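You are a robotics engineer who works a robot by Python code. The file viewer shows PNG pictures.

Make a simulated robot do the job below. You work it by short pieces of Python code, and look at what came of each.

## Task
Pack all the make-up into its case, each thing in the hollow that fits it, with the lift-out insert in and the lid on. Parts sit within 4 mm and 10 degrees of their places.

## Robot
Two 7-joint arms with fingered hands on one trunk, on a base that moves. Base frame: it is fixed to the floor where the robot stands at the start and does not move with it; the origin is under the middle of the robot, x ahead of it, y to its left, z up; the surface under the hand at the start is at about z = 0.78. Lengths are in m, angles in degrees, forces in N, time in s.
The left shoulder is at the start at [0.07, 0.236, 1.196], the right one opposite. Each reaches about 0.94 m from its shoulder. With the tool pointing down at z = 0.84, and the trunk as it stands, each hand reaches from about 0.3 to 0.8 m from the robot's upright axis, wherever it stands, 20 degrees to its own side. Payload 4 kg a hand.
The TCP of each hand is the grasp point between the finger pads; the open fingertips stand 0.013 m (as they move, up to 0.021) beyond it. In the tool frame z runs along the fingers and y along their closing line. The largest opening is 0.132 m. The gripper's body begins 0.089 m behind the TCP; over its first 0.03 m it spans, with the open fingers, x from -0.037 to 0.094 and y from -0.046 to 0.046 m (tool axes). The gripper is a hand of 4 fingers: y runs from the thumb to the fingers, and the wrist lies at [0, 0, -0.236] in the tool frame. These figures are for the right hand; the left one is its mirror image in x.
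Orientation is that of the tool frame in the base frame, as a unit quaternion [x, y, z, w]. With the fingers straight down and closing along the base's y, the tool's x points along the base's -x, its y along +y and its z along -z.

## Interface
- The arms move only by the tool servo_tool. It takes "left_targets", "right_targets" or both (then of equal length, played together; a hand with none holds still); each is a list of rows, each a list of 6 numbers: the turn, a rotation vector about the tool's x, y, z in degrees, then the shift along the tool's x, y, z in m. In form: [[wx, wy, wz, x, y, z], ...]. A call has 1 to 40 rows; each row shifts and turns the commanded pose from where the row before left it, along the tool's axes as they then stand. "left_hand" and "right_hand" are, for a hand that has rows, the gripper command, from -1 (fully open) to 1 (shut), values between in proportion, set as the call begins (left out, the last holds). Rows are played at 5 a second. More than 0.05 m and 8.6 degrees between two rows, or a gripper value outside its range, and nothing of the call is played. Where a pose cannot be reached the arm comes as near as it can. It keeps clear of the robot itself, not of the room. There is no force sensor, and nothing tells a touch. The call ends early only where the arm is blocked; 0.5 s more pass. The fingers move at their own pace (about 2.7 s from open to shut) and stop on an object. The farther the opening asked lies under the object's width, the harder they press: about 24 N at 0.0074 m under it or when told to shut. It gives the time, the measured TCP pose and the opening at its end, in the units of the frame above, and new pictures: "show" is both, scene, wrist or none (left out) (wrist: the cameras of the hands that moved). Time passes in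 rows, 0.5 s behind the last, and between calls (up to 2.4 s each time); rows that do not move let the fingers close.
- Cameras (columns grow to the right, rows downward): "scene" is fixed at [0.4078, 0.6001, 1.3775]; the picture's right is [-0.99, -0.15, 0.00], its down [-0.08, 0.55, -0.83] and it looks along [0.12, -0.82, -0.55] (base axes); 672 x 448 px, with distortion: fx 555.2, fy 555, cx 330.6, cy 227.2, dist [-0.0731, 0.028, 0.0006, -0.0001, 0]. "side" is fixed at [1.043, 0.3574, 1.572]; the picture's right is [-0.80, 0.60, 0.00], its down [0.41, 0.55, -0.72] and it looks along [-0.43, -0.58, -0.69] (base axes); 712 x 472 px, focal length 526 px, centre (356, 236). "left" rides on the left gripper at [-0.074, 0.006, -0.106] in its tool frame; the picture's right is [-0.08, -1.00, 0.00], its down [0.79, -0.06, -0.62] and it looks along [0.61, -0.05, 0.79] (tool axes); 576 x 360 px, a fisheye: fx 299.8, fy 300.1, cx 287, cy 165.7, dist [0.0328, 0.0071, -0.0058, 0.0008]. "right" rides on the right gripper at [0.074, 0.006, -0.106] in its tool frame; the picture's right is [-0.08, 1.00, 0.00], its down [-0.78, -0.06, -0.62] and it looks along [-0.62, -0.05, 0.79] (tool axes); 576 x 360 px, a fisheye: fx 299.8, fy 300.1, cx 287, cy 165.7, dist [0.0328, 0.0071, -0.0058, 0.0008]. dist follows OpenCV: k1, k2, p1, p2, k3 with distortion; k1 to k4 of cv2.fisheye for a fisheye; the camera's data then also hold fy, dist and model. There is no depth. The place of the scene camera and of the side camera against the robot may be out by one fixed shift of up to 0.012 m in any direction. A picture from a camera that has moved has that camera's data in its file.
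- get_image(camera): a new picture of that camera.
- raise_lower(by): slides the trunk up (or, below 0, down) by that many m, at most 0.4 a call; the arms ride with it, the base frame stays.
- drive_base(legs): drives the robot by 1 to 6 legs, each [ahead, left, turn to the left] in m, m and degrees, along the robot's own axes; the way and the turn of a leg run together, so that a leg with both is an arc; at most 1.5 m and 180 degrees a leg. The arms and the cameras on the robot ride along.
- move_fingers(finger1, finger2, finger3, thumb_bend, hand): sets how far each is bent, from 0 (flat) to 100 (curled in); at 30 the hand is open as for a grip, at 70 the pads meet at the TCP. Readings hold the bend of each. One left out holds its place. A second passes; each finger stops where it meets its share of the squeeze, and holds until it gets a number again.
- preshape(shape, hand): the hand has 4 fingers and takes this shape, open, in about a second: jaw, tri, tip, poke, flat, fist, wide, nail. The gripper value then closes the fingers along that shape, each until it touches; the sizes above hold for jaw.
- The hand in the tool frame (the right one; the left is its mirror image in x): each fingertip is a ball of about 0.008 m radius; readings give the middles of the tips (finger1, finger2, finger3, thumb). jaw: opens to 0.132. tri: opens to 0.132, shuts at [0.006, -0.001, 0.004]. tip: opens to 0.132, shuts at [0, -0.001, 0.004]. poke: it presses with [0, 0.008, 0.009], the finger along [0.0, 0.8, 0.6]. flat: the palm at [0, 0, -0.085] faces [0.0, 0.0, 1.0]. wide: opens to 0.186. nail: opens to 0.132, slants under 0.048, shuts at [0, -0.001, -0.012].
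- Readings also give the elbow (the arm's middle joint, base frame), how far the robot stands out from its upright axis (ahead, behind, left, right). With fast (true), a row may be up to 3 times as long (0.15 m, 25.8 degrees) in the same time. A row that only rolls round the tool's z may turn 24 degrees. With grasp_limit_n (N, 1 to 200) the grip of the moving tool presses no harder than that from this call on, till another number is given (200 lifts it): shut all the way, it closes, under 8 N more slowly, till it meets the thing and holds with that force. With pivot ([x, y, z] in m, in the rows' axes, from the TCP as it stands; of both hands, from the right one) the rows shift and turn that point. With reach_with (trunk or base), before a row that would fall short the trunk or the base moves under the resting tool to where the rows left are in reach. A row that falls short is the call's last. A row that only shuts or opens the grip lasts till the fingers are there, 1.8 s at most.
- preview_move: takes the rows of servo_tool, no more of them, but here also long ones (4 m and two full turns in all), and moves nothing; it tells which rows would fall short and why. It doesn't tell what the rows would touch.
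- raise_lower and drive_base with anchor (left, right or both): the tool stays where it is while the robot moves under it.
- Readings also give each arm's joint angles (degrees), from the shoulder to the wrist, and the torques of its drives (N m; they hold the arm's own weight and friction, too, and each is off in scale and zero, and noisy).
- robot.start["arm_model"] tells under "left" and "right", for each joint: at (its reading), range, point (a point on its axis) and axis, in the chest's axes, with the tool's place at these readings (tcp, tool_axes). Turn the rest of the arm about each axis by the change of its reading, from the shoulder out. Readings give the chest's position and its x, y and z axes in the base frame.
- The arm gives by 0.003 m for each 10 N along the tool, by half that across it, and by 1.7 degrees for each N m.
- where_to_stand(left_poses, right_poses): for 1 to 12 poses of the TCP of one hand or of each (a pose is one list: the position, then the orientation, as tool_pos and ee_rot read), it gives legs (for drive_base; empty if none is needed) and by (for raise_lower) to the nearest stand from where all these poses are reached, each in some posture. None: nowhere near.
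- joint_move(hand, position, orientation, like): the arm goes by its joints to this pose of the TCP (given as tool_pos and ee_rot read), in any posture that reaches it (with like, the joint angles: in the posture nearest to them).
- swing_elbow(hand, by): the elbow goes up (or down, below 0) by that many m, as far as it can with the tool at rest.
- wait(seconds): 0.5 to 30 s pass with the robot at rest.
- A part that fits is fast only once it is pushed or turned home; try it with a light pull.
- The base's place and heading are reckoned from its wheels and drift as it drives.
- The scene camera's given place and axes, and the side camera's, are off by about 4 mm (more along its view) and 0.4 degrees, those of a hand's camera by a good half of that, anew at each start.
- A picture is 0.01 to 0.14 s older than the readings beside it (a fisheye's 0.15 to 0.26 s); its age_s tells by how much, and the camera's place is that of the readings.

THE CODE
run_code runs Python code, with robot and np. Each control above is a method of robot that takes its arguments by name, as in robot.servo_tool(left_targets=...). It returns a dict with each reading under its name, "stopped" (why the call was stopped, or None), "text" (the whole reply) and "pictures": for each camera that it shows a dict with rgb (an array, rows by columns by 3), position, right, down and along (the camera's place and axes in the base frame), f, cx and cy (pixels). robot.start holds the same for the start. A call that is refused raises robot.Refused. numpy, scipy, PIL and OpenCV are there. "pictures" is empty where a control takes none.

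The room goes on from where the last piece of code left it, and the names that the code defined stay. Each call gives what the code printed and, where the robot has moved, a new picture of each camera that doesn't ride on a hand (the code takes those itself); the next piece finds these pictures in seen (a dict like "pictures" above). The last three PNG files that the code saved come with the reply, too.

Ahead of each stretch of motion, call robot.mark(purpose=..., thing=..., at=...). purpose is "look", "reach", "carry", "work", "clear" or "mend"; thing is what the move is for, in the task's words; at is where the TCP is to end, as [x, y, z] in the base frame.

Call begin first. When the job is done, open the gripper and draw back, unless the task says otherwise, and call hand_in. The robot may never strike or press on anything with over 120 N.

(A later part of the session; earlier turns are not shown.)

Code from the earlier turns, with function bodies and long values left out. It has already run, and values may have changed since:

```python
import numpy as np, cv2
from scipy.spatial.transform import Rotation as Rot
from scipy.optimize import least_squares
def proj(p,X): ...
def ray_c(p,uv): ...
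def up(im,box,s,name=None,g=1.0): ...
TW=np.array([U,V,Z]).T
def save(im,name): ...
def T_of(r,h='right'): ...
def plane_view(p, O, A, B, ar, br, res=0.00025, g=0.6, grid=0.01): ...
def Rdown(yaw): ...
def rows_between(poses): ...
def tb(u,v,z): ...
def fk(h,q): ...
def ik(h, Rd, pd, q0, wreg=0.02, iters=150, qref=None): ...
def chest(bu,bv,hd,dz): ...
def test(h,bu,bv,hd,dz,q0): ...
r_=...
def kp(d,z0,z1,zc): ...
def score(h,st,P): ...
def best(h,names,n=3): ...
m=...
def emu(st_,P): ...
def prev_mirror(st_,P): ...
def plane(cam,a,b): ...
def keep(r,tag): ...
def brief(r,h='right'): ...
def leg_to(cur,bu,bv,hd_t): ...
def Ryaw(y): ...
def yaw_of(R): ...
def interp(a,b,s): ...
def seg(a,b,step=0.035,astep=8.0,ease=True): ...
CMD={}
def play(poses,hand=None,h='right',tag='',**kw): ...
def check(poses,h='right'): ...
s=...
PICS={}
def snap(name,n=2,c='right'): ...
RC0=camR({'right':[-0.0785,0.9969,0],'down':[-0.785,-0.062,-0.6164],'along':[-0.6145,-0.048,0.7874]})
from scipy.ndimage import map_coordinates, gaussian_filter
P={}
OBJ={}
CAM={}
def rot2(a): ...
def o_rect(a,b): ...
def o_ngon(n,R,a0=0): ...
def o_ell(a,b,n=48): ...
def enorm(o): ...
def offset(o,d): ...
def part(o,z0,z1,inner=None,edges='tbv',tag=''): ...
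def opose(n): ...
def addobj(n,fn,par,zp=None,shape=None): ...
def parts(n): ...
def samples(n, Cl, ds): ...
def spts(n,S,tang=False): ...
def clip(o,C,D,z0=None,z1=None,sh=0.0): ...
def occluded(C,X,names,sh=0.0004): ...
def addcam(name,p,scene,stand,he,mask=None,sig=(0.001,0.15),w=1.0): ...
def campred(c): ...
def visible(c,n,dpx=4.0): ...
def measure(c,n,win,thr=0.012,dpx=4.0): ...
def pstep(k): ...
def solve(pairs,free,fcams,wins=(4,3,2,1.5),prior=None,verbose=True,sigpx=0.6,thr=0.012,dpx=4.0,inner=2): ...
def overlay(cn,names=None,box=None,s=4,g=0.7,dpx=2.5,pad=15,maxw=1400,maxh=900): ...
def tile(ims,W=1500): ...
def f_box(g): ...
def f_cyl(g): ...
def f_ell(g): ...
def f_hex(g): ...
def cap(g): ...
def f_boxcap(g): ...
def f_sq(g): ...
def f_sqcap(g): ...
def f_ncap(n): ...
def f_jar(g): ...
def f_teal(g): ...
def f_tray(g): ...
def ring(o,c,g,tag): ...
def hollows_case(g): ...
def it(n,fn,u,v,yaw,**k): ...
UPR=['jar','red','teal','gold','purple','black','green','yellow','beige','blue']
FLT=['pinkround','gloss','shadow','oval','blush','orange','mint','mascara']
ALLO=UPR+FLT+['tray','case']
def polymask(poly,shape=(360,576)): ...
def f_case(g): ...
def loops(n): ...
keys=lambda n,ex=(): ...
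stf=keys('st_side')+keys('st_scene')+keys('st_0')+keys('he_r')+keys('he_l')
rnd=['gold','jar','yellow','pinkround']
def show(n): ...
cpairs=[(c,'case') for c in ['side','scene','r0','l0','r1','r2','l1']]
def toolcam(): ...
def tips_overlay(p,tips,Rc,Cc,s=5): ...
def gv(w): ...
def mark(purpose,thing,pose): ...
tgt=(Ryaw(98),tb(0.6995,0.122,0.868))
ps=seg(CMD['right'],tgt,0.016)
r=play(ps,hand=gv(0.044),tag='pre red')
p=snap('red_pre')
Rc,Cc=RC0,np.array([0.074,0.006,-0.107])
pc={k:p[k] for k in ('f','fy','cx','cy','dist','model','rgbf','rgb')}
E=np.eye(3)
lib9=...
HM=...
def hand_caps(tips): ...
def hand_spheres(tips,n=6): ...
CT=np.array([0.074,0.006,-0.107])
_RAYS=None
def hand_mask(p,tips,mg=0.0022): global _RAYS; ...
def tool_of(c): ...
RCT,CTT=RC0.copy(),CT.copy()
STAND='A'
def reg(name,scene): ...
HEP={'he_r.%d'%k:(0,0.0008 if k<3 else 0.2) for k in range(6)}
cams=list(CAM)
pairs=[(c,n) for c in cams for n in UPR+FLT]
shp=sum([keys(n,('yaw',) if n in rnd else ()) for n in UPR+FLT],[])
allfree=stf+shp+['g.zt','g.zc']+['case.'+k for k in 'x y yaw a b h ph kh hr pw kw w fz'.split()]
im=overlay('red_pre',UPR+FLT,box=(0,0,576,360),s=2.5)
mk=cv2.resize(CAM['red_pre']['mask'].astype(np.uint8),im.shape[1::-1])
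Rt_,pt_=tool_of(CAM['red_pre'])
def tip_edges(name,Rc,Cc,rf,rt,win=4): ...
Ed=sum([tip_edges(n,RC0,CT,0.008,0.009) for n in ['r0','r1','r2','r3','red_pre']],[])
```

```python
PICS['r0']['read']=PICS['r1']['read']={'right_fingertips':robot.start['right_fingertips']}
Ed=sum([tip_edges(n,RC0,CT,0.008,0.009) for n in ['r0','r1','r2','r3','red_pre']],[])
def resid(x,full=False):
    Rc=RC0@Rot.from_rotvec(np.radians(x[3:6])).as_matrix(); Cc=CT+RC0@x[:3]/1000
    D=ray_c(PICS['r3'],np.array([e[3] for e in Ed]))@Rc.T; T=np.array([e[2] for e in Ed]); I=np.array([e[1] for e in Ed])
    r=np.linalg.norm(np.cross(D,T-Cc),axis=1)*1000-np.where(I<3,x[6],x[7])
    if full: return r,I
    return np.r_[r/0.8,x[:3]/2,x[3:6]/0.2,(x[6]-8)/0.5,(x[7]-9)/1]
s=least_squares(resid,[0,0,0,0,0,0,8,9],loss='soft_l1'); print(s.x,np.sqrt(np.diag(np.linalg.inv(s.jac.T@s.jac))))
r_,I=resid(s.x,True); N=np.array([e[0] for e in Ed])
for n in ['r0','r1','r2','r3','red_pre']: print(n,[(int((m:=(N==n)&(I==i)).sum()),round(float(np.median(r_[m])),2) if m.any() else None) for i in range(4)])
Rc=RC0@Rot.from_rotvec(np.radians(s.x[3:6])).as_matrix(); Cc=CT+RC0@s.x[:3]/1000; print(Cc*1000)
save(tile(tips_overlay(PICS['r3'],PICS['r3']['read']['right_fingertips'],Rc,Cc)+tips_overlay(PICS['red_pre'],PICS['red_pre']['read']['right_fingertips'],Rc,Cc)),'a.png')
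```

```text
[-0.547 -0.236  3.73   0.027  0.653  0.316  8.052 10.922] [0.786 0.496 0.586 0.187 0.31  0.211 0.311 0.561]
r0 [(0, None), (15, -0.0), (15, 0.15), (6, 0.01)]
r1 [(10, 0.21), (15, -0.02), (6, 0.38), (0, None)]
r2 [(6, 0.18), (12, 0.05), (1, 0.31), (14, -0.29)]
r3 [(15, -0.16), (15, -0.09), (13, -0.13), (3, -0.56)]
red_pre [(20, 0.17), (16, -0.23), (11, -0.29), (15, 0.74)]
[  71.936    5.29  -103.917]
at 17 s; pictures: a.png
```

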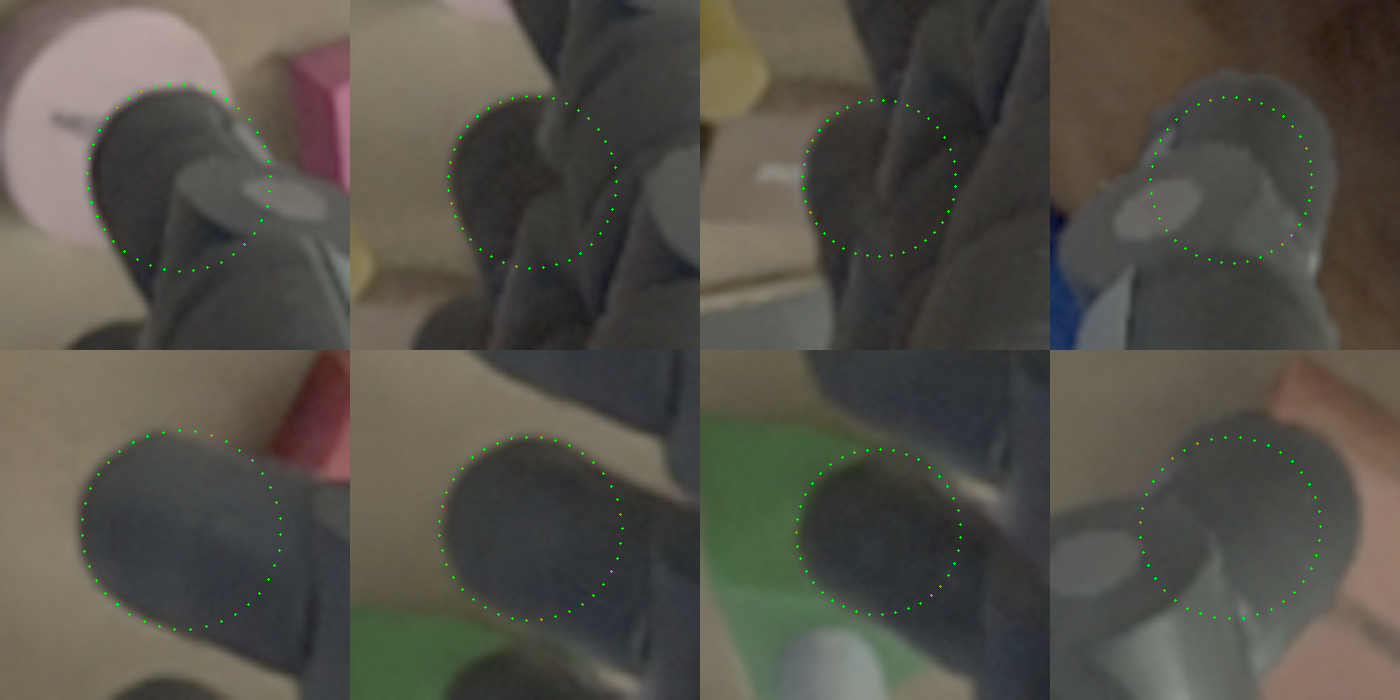

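```python
def resid2(x):
    r,I=resid(x,True); return np.r_[(r/0.8)[I<3],x[:3]/2,x[3:6]/0.12,(x[6]-8)/0.5,(x[7]-9)/1]
s=least_squares(resid2,[0,0,0,0,0,0,8,9],loss='soft_l1'); print(s.x,np.sqrt(np.diag(np.linalg.inv(s.jac.T@s.jac))))
RCT=RC0@Rot.from_rotvec(np.radians(s.x[3:6])).as_matrix(); CTT=CT+RC0@s.x[:3]/1000; print(CTT*1000)
HEP={'he_r.%d'%k:(s.x[k]/1000,0.0006) if k<3 else (0,0.15) for k in range(6)}
solve(pairs+cpairs,allfree,cams,wins=(2,1.5),dpx=3,prior=HEP)
for n in ['g','he_r','red']: show(n)
Rt_,pt_=tool_of(CAM['red_pre']); print('tool by picture',pt_*1000,yaw_of(TW@Rt_),Rt_[:,2],'red in tool',(opose('red')[1]+[0,0,0.046]-pt_)@Rt_*1000)
Rt_,pt_=tool_of(CAM['r3']); print('tool by picture',pt_*1000,yaw_of(TW@Rt_),Rt_[:,2])
```

```text
[ 0.827  0.071  2.363 -0.008  0.009  0.032  7.983  9.   ] [0.489 0.342 0.512 0.116 0.116 0.115 0.324 1.   ]
[  72.427    6.706 -105.184]
side dC mm [4.3 0.8 8.8] dR [0.12 0.24 0.23] n 1608 med 0.33
scene dC mm [-0.4  0.3  5.7] dR [-0.04  0.07  0.03] n 1708 med 0.29
r0 dC mm [ 0.4 -0.6 -0.6] dR [ 0.13  0.01 -0.04] n 1187 med 0.3
l0 dC mm [-0.4  0.4  1.3] dR [ 0.22 -0.11 -0.  ] n 811 med 0.46
r1 dC mm [-1.4 -0.  -0.2] dR [-0.04  0.04  0.02] n 1097 med 0.31
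r2 dC mm [-0.1 -0.3  0.7] dR [ 0.01 -0.03  0.03] n 948 med 0.34
r3 dC mm [1.9 0.6 0.4] dR [ 0.06 -0.06 -0.04] n 907 med 0.28
l1 dC mm [ 0.  -0.  -1.1] dR [-0.13  0.24 -0.  ] n 827 med 0.36
red_pre dC mm [-0.6 -1.3 -0.6] dR [ 0.04 -0.07  0.01] n 1027 med 0.27
g {'zt': 781.9, 'zc': 784.1}
he_r {'0': 0.0, '1': -0.4, '2': 2.1, '3': -0.1, '4': -0.0, '5': 0.0}
red {'x': 700.9, 'y': 123.6, 'yaw': 8.2, 'a': 26.1, 'h': 29.2, 'c': 13.4, 'H': 55.6}
tool by picture [700.35  121.279 865.384] 98.04410067367456 [ 0.003  0.007 -1.   ] red in tool [-1.97  -0.727 37.477]
tool by picture [696.43  128.497 979.195] 82.19043749198634 [ 0.002  0.002 -1.   ]
at 17 s; pictures: none, as the robot has not moved
```

```python
def shifted(d,dyaw=0,base=None):
    R,p=base or CMD['right']; return (Rot.from_euler('z',dyaw,degrees=True).as_matrix()@R, p+TW@np.array(d,float))
Rt_,pt_=tool_of(CAM['red_pre']); goal=opose('red')[1]+[0,0,0.052]
tgt=shifted(goal-pt_); ps=seg(CMD['right'],tgt,0.009)
mark('reach','red nail polish',tgt)
r=play(ps,hand=gv(0.030),tag='at red'); print(r['right_fingertips'],r['right_bend'])
p=snap('red_at'); c=reg('red_at',ALLO)
solve([('red_at',n) for n in UPR+FLT],[],['red_at'],wins=(6,4,3,2,1.5))
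Rt_,pt_=tool_of(c); print('tool by picture',pt_*1000,yaw_of(TW@Rt_),Rt_[:,2],'red in tool',(opose('red')[1]+[0,0,0.047]-pt_)@Rt_*1000)
im=overlay('red_at',UPR+FLT,box=(0,0,576,360),s=2.5); mk=cv2.resize(c['mask'].astype(np.uint8),im.shape[1::-1]); im[cv2.Canny(mk*255,50,100)>0]=(255,0,0); save(im,'a.png')
```

```text
at red t=18.2 read-cmd mm [-0.2 -0.7  1.1] deg [ 0.05 -0.25 -0.01] open 0.0274 q [94.6, 27.4, -123.4, 89.7, -58.4, 4.1, -40.7] chest z 1.2877
{"right joints allow a turn about the tool's z of": [220.0, -140.0]}
[[0.023, 0.0224, 0.0049], [0.0003, 0.0223, 0.0052], [-0.0233, 0.0226, 0.0057], [-0.0004, -0.0225, 0.005]] [61.0, 61.0, 61.0, 62.0]
red_at cam in read tool [  74.4    5.3 -107.4] in cmd tool [  75.5    5.6 -108.2] rot [ 0.1  -0.22 -0.02]
red_at dC mm [ 0.9  0.1 -3.2] dR [ 0.03 -0.02 -0.02] n 726 med 0.34
tool by picture [702.644 123.266 834.907] 98.0033457094474 [ 0.002  0.007 -1.   ] red in tool [-0.533  1.701  5.981]
at 18 s; pictures: scene, side, a.png
```

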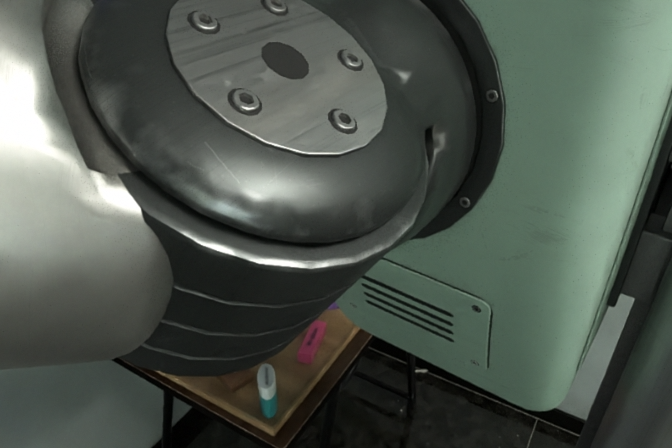

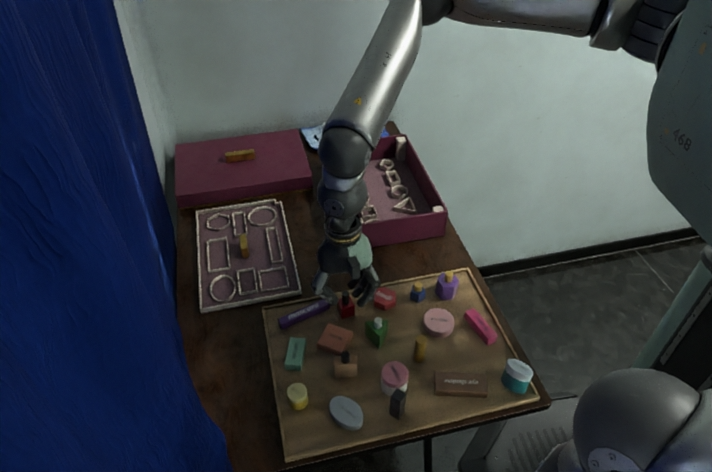

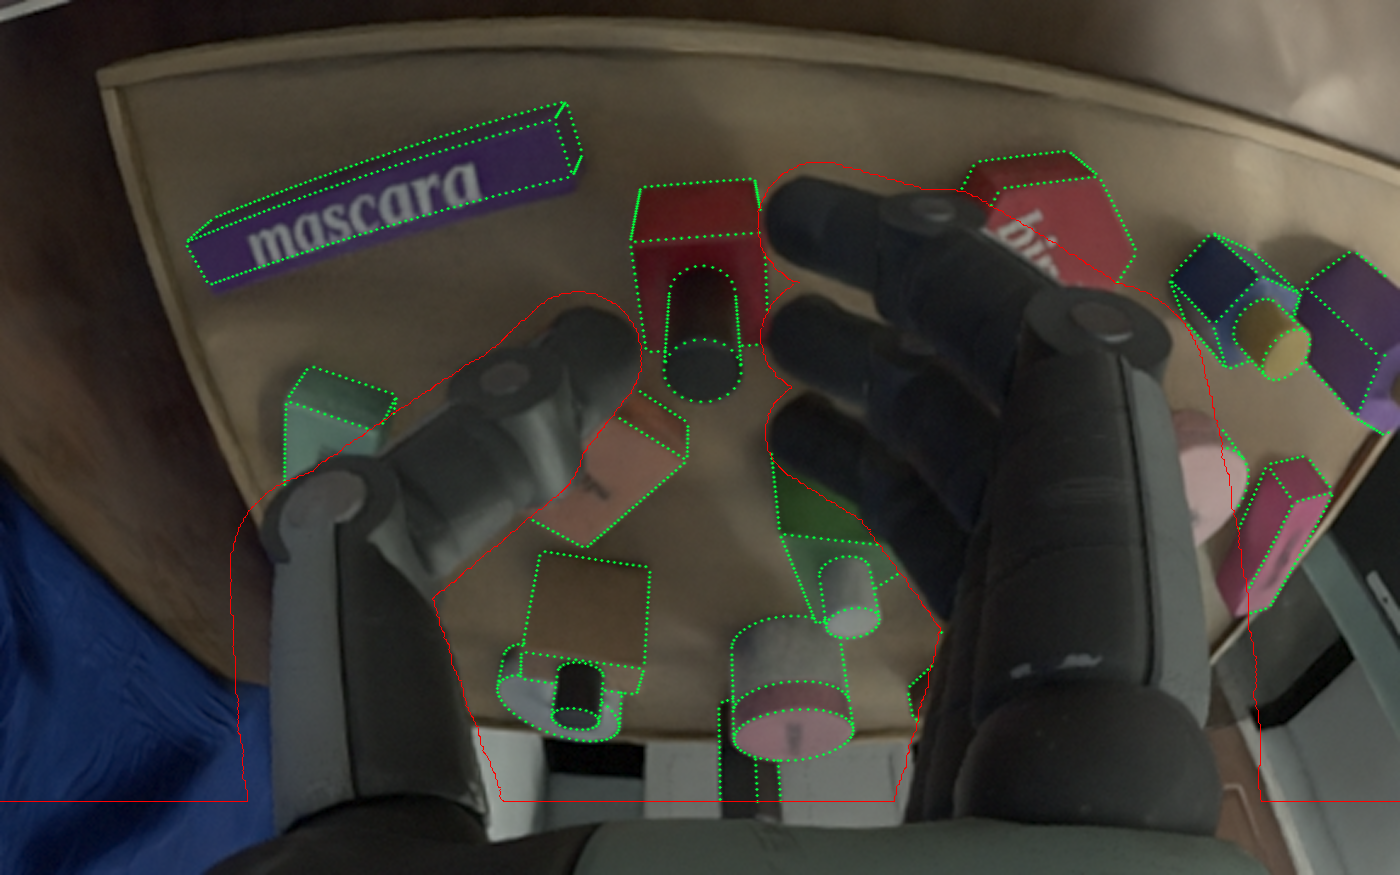

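```python
r=play([CMD['right']],hand=1,tag='grip red',grasp_limit_n=10); print(r['right_fingertips'],r['right_bend'])
p=snap('red_grip'); c=reg('red_grip',ALLO)
solve([('red_grip',n) for n in UPR+FLT if n!='red'],[],['red_grip'],wins=(6,4,3,2,1.5))
Rt_,pt_=tool_of(c); print('tool by picture',pt_*1000,yaw_of(TW@Rt_),Rt_[:,2],'red in tool',(opose('red')[1]+[0,0,0.047]-pt_)@Rt_*1000)
def full(name,names=None,out='a.png',s=2.5,box=(0,0,576,360)):
    c=CAM[name]; im=overlay(name,names,box=box,s=s); mk=cv2.resize(c['mask'][box[1]:box[3],box[0]:box[2]].astype(np.uint8),im.shape[1::-1]); im[cv2.Canny(mk*255,50,100)>0]=(255,0,0)
    if out: save(im,out)
    return im
full('red_grip',UPR+FLT)
pc=dict(c); pc['R'],pc['C']=RCT,CTT
save(np.hstack([plane_view(pc,E[0]*0.011,E[1],E[2],(-0.08,-0.0),(-0.11,0.04),res=0.0002),plane_view(pc,0.032*E[0],E[1],E[2],(0.0,0.08),(-0.11,0.04),res=0.0002)]),'b.png')
```

```text
grip red t=19.7 read-cmd mm [-0.  -0.8  1.4] deg [ 0.05 -0.25 -0.01] open 0.006 q [94.6, 27.4, -123.4, 89.7, -58.4, 4.1, -40.7] chest z 1.2877
{"right joints allow a turn about the tool's z of": [220.0, -140.0]}
[[0.0228, 0.0059, 0.0053], [-0.0003, 0.0145, 0.0066], [-0.0226, 0.0063, 0.0052], [-0.0003, -0.0145, 0.0032]] [71.0, 66.0, 71.0, 66.0]
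red_grip cam in read tool [  74.4    5.3 -107.5] in cmd tool [  75.6    5.5 -108.6] rot [ 0.12 -0.22 -0.01]
red_grip dC mm [ 0.7  0.3 -2.7] dR [-0.03 -0.08 -0.01] n 600 med 0.31
tool by picture [702.691 123.259 835.682] 97.99779075708663 [ 0.004  0.006 -1.   ] red in tool [-0.549  1.758  6.754]
Traceback (most recent call last):
  File "code28", line 12, in <module>
    save(np.hstack([plane_view(pc,E[0]*0.011,E[1],E[2],(-0.08,-0.0),(-0.11,0.04),res=0.0002),plane_view(pc,0.032*E[0],E[1],E[2],(0.0,0.08),(-0.11,0.04),res=0.0002)]),'b.png')
                    ~~~~~~~~~~^^^^^^^^^^^^^^^^^^^^^^^^^^^^^^^^^^^^^^^^^^^^^^^^^^^^^^^^^^^^^^
KeyError: 'rgb'
at 20 s; pictures: scene, side, a.png
```

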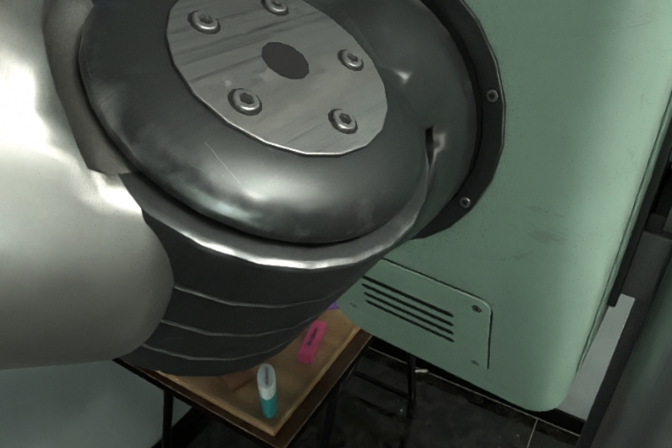

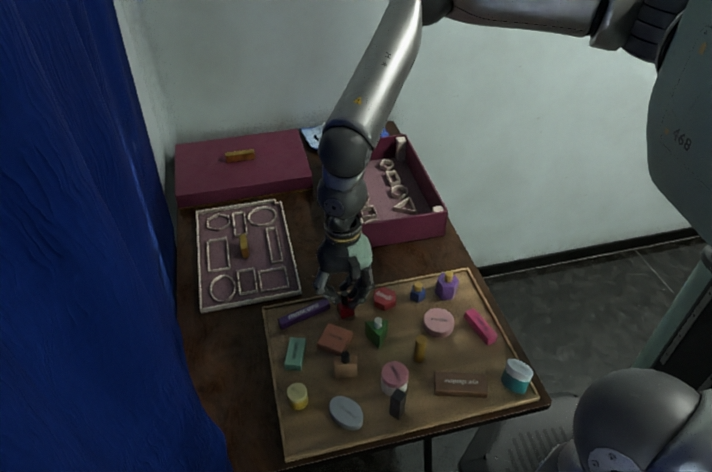

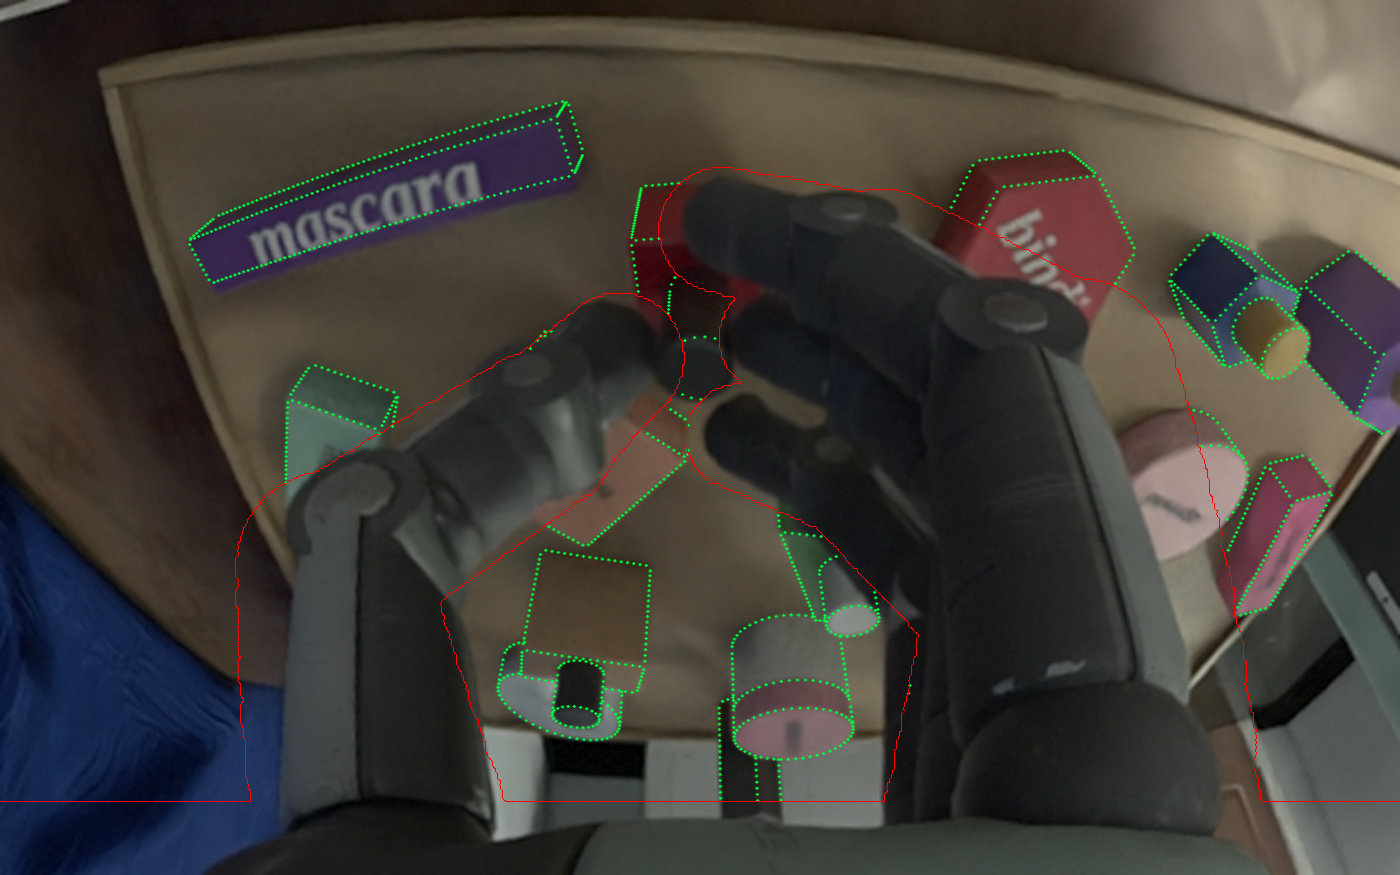

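```python
r=keep(robot.move_fingers(finger1=58,finger3=58,hand='right'),'idle fingers'); print(r['right_fingertips'],r['right_bend'],r['right_opening'],r['time'])
p=snap('red_grip2'); c=reg('red_grip2',ALLO)
solve([('red_grip2',n) for n in UPR+FLT if n!='red'],[],['red_grip2'],wins=(6,4,3,2,1.5))
Rt_,pt_=tool_of(c); print('tool by picture',pt_*1000,yaw_of(TW@Rt_),Rt_[:,2])
save(np.hstack([full('red_grip2',['red'],None,6,(230,50,350,190)),up(p['rgbf'],(230,50,350,190),6,g=0.5)]),'a.png')
pc=dict(CAM['red_grip']); pc['R'],pc['C']=RCT,CTT; pc['rgb']=pc['rgbf']
save(np.hstack([plane_view(pc,E[0]*0.011,E[1],E[2],(-0.08,-0.0),(-0.11,0.04),res=0.0002),plane_view(pc,0.032*E[0],E[1],E[2],(0.0,0.08),(-0.11,0.04),res=0.0002)]),'b.png')
```

```text
[[0.0229, 0.0107, 0.0041], [0.0001, 0.0153, 0.0059], [-0.0228, 0.0104, 0.004], [-0.0004, -0.0125, 0.0035]] [69.0, 65.0, 69.0, 68.0] 0.0174 20.6
red_grip2 cam in read tool [  74.5    4.8 -105.9] in cmd tool [  75.6    5.  -107.2] rot [ 0.11 -0.26 -0.02]
red_grip2 dC mm [ 0.4  0.3 -1.4] dR [-0.03 -0.06 -0.01] n 605 med 0.32
tool by picture [702.804 123.338 835.694] 98.0050749489888 [ 0.003  0.007 -1.   ]
at 21 s; pictures: scene, side, a.png, b.png
```

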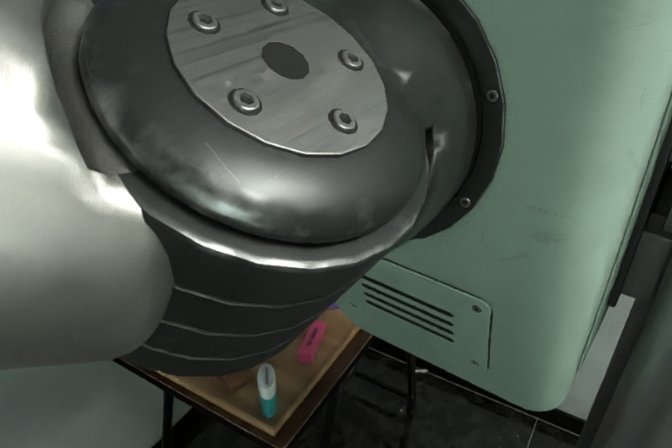

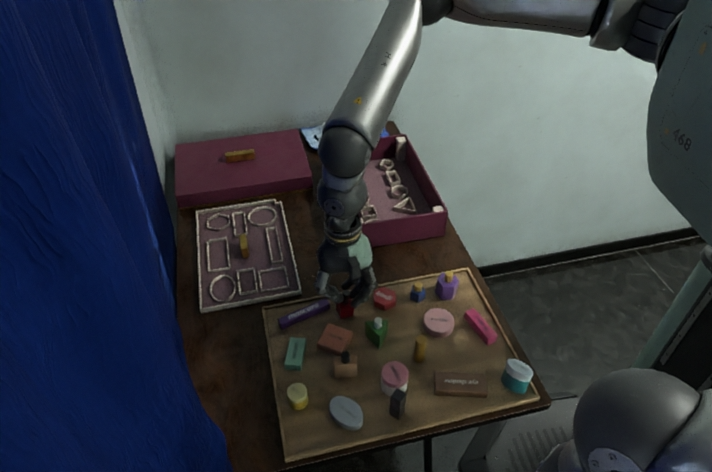

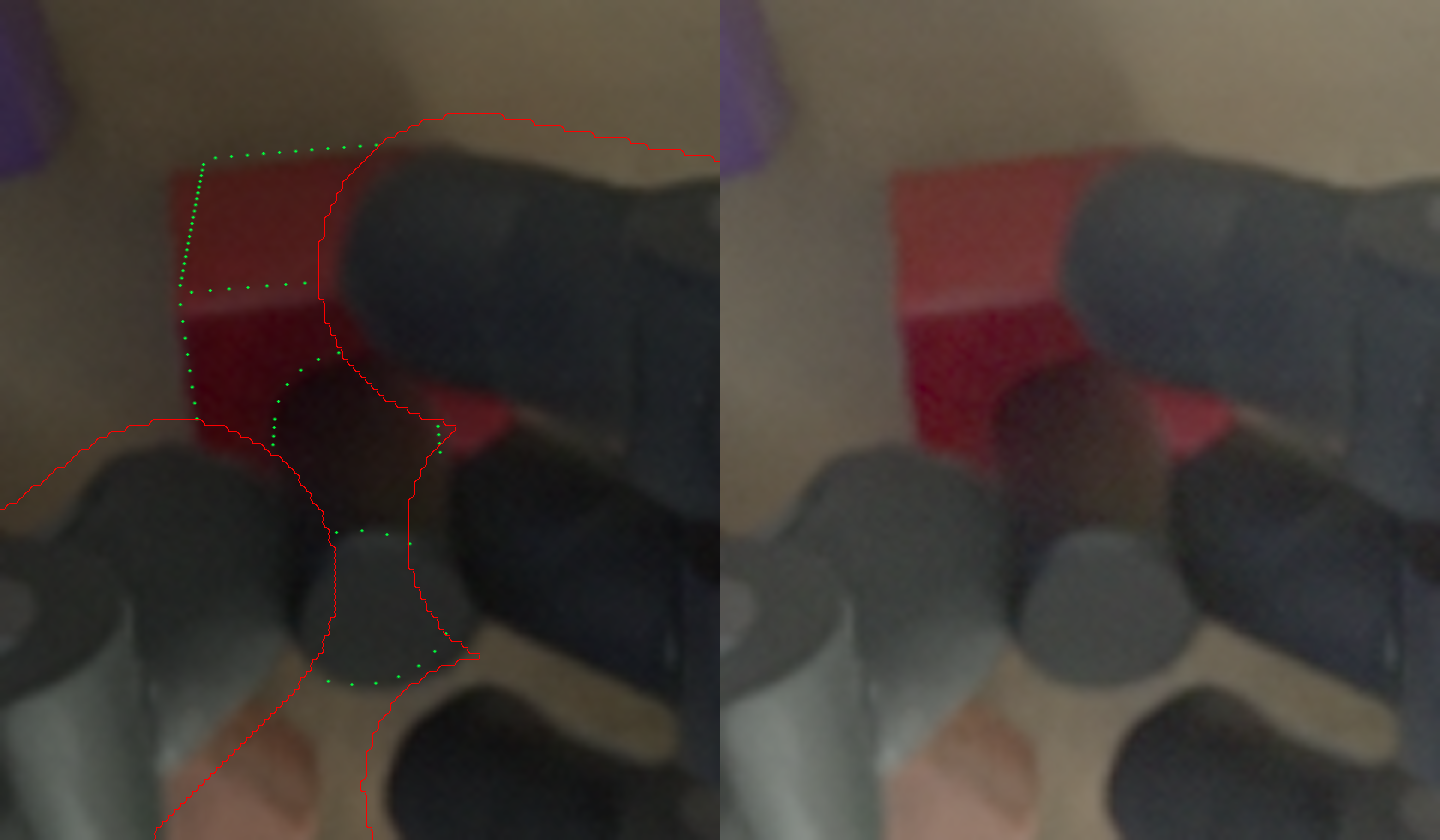

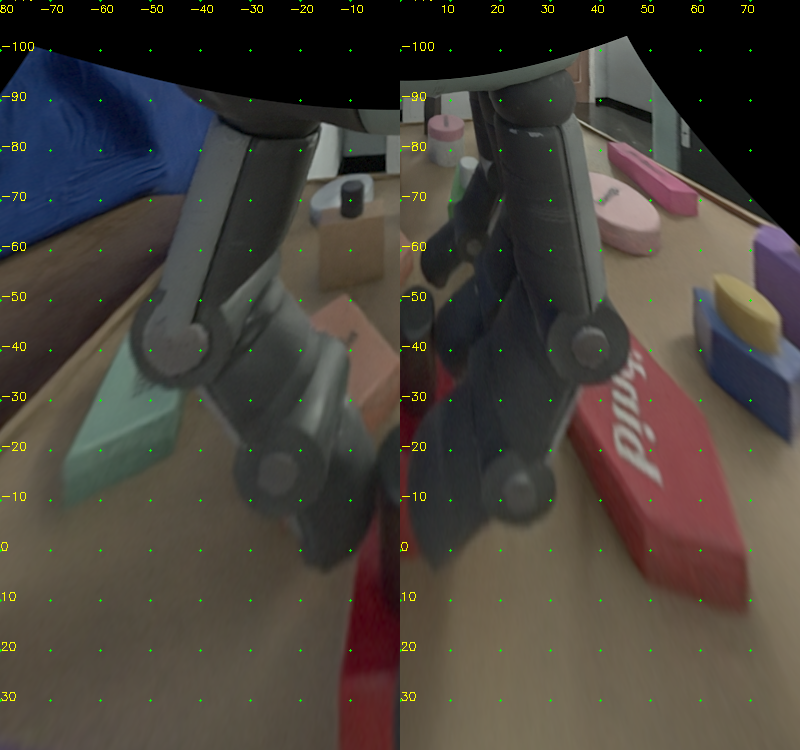

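```python
r=robot.get_image(camera='right'); print(r['text'])
lib10=r'''
def hold(n,name,w=None):
    # copy of thing n whose pose is free in six ways
    h='H'
    for k in [k for k in P if k.startswith('H.')]: del P[k]
    R,t=opose(n); addobj('H',OBJ[n]['fn'],dict(x=t[0],y=t[1],z=t[2],yaw=P[n+'.yaw'],rx=P.get(n+'.rx',0),ry=P.get(n+'.ry',0)),shape=OBJ[n]['shape'])
def setpose(n,R,t):
    z=R[:,2]; ax=np.cross([0,0,1],z); s=np.linalg.norm(ax); w=ax/max(s,1e-12)*np.arctan2(s,z[2]); Rz=Rot.from_rotvec(w).as_matrix().T@R
    P[n+'.rx'],P[n+'.ry']=np.degrees(w[:2]); P[n+'.yaw']=np.degrees(np.arctan2(Rz[1,0],Rz[0,0])); P[n+'.x'],P[n+'.y']=t[:2]
    if 'zp' in OBJ[n]: P[n+'.dz']=t[2]-P[OBJ[n]['zp']]
    else: P[n+'.z']=t[2]
def inhand(name,n='H'):
    Rt,pt=tool_of(CAM[name]); R,t=opose(n); return Rt.T@R,(t-pt)@Rt
def put_inhand(name,G,n='H'):
    Rt,pt=tool_of(CAM[name]); setpose(n,Rt@G[0],pt+Rt@G[1])
'''
open('lib10.py','w').write(lib10); exec(lib10)
hold('red','red_grip2'); c=CAM['red_grip2']; c['scene']=[n for n in ALLO if n!='red']+['H']
c['mask']=hand_mask(p,p['read']['right_fingertips'],0.0005)
P['H.ry']=-5; P['H.x']+=0.003;P['H.z']+=0.001
st_,sd=solve([('red_grip2','H')],keys('H'),[],wins=(5,3,2,1.5,1.5),dpx=2,thr=0.008); show('H'); print(sd,st_)
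G=inhand('red_grip2'); print(G[0],G[1]*1000,(G[1]+G[0][:,2]*0.047)*1000)
save(np.hstack([full('red_grip2',['H'],None,6,(230,50,350,190)),up(r['pictures']['right']['rgb'],(230,50,350,190),6,g=0.5)]),'a.png')
```

```text
taken
H {'x': 704.2, 'y': 125.7, 'z': 779.1, 'yaw': 8.9, 'rx': -1.1, 'ry': -6.1}
{'H.x': np.float64(0.00032663838109398425), 'H.y': np.float64(0.0003534290607022393), 'H.z': np.float64(0.0008943429114031295), 'H.yaw': np.float64(0.8538828631942356), 'H.rx': np.float64(0.4906323810671827), 'H.ry': np.float64(0.4815835108562587)} {('red_grip2', 'H'): (91, 109, 0.2644964863279189)}
[[-0.018 -0.999 -0.04 ]
 [-0.995  0.014  0.098]
 [-0.097  0.042 -0.994]] [-1.791 -1.454 56.656] [-3.673  3.147  9.92 ]
at 21 s; pictures: a.png
```

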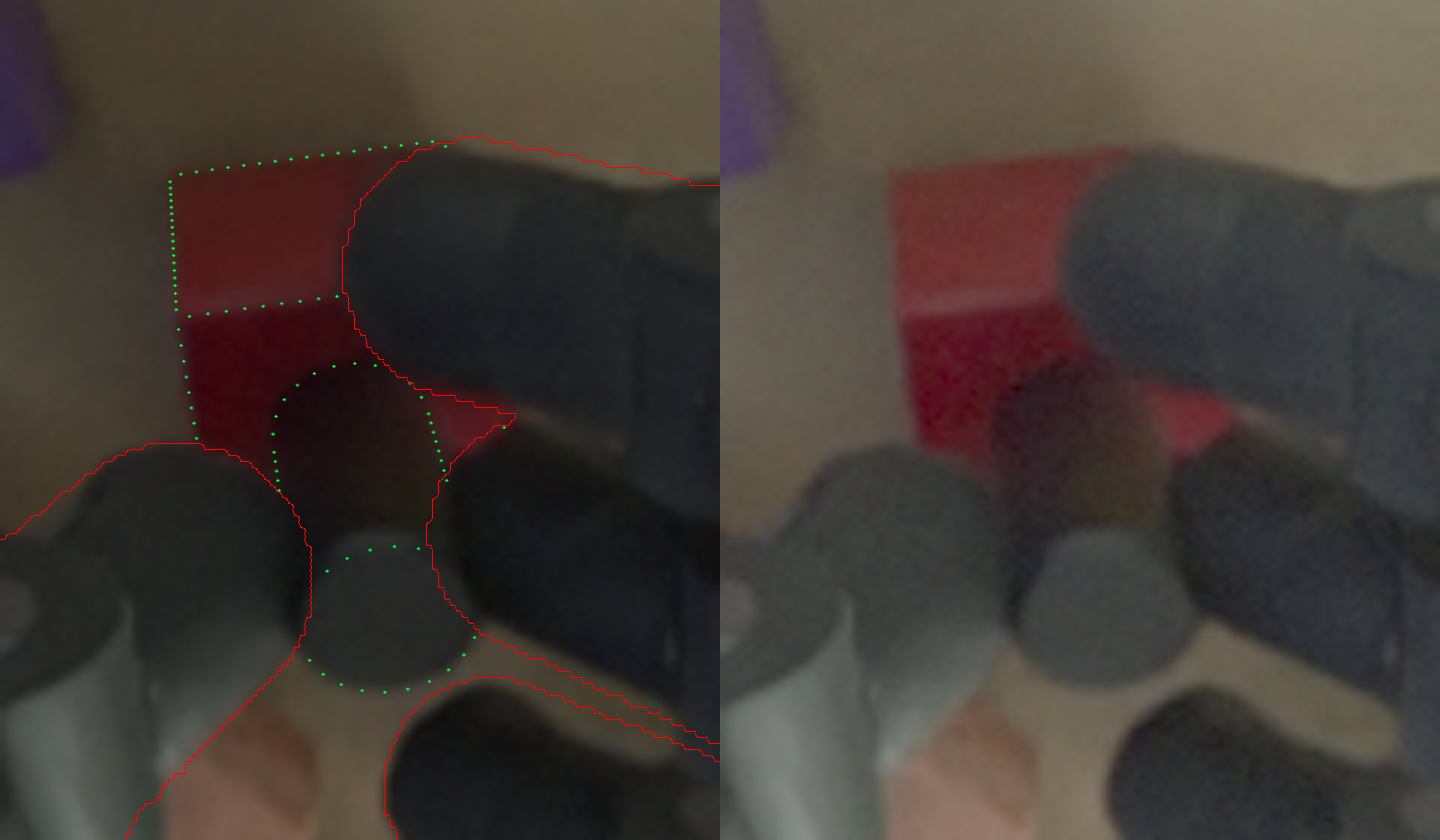

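```python
tgt=shifted([0,0,0.05]); mark('carry','red nail polish',tgt)
r=play(seg(CMD['right'],tgt,0.012),tag='lift red'); print(r['right_fingertips'],r['right_bend'])
p=snap('red_up'); c=reg('red_up',[n for n in ALLO if n!='red']+['H'])
put_inhand('red_up',(G[0],G[1]-[-0.002,0,0.004]))
solve([('red_up',n) for n in UPR+FLT if n!='red'],[],['red_up'],wins=(6,4,3,2,1.5))
put_inhand('red_up',(G[0],G[1]-[-0.002,0,0.004]))
c['mask']=hand_mask(p,p['read']['right_fingertips'],0.0008)
st_,sd=solve([('red_up','H')],keys('H'),[],wins=(6,4,3,2,1.5,1.5),dpx=2,thr=0.008); show('H'); print(st_)
G=inhand('red_up'); print(G[0],G[1]*1000,(G[1]+G[0][:,2]*0.047)*1000)
save(np.hstack([full('red_up',['H'],None,6,(230,50,350,190)),up(p['rgbf'],(230,50,350,190),6,g=0.5)]),'a.png')
```

```text
lift red t=22.3 read-cmd mm [ 0.4  0.1 -1.5] deg [ 0.05 -0.25 -0.01] open 0.0176 q [99.4, 29.2, -121.1, 93.7, -62.7, 6.4, -39.1] chest z 1.2877
{"right joints allow a turn about the tool's z of": [220.0, -140.0]}
[[0.0238, 0.012, 0.0043], [0.0001, 0.0153, 0.0059], [-0.0233, 0.0118, 0.0041], [-0.0004, -0.0125, 0.0035]] [69.0, 65.0, 69.0, 68.0]
red_up cam in read tool [  74.3    5.9 -106.9] in cmd tool [  74.7    5.6 -105.1] rot [ 0.11 -0.16 -0.04]
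red_up dC mm [ 0.6  0.4 -0.9] dR [ 0.06 -0.11 -0.02] n 577 med 0.31
H {'x': 703.8, 'y': 126.3, 'z': 828.1, 'yaw': 9.4, 'rx': -0.6, 'ry': -5.9}
{('red_up', 'H'): (104, 111, 0.2043744884344149)}
[[-0.026 -0.999 -0.031]
 [-0.995  0.022  0.095]
 [-0.095  0.034 -0.995]] [-1.537 -1.421 55.998] [-3.01   3.066  9.236]
at 22 s; pictures: scene, side, a.png
```

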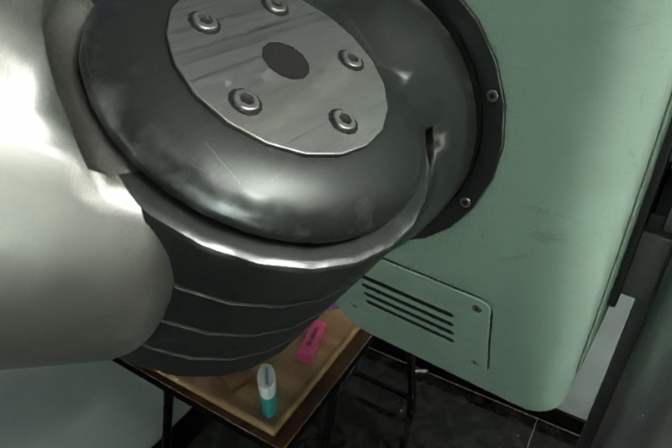

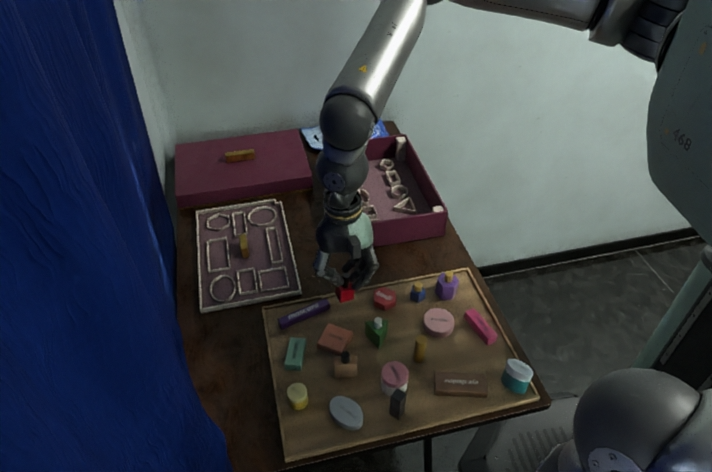

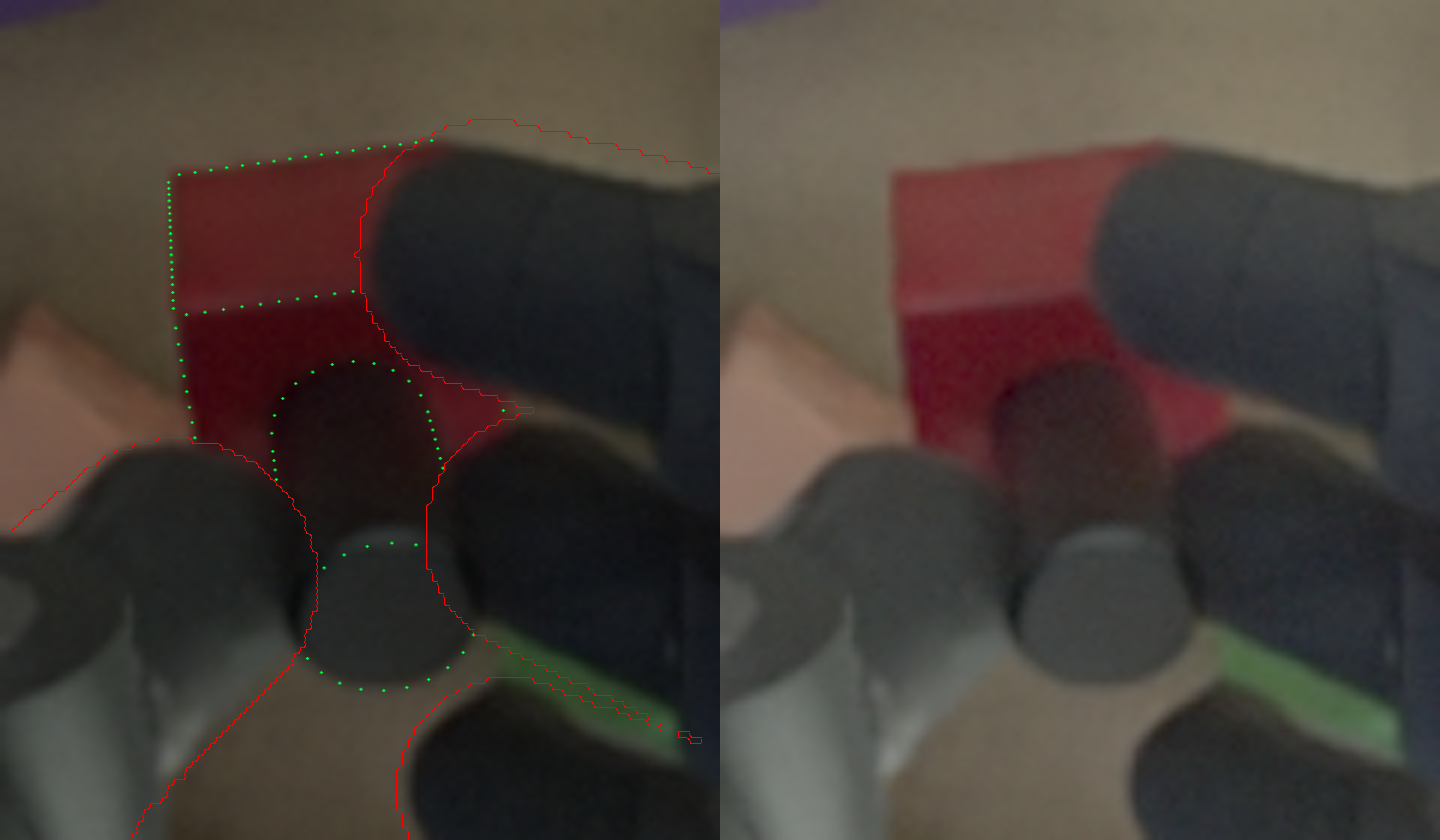

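```python
Rt_,pt_=tool_of(CAM['red_up'])
for zz in (0.0525,0.054):
    put_inhand('red_up',(G[0],np.array([0.0005,-0.0014,zz])))
    st_,sd=solve([('red_up','H')],keys('H'),[],wins=(3,2,1.5,1.5),dpx=2,thr=0.008,prior={'H.z':(pt_[2]-zz,0.0002)}); print(st_)
    G1=inhand('red_up'); print(G1[0][:,2],G1[1]*1000,(G1[1]+G1[0][:,2]*0.047)*1000)
    if zz==0.0525: im1=full('red_up',['H'],None,7,(240,60,340,180)); Gs=G1
    else: im2=full('red_up',['H'],None,7,(240,60,340,180))
save(np.hstack([im1,im2]),'a.png')
save(np.hstack([overlay('red_at',['red'],(240,60,340,180),7,g=0.5),up(PICS['red_at']['rgbf'],(240,60,340,180),7,g=0.5)]),'b.png')
```

```text
{('red_up', 'H'): (105, 108, 0.17408729605720968)}
[ 0.     0.092 -0.996] [-0.404 -1.015 52.564] [-0.401  3.296  5.762]
{('red_up', 'H'): (105, 108, 0.17690883437671187)}
[-0.011  0.092 -0.996] [-0.899 -1.118 54.033] [-1.425  3.216  7.236]
at 22 s; pictures: a.png, b.png
```

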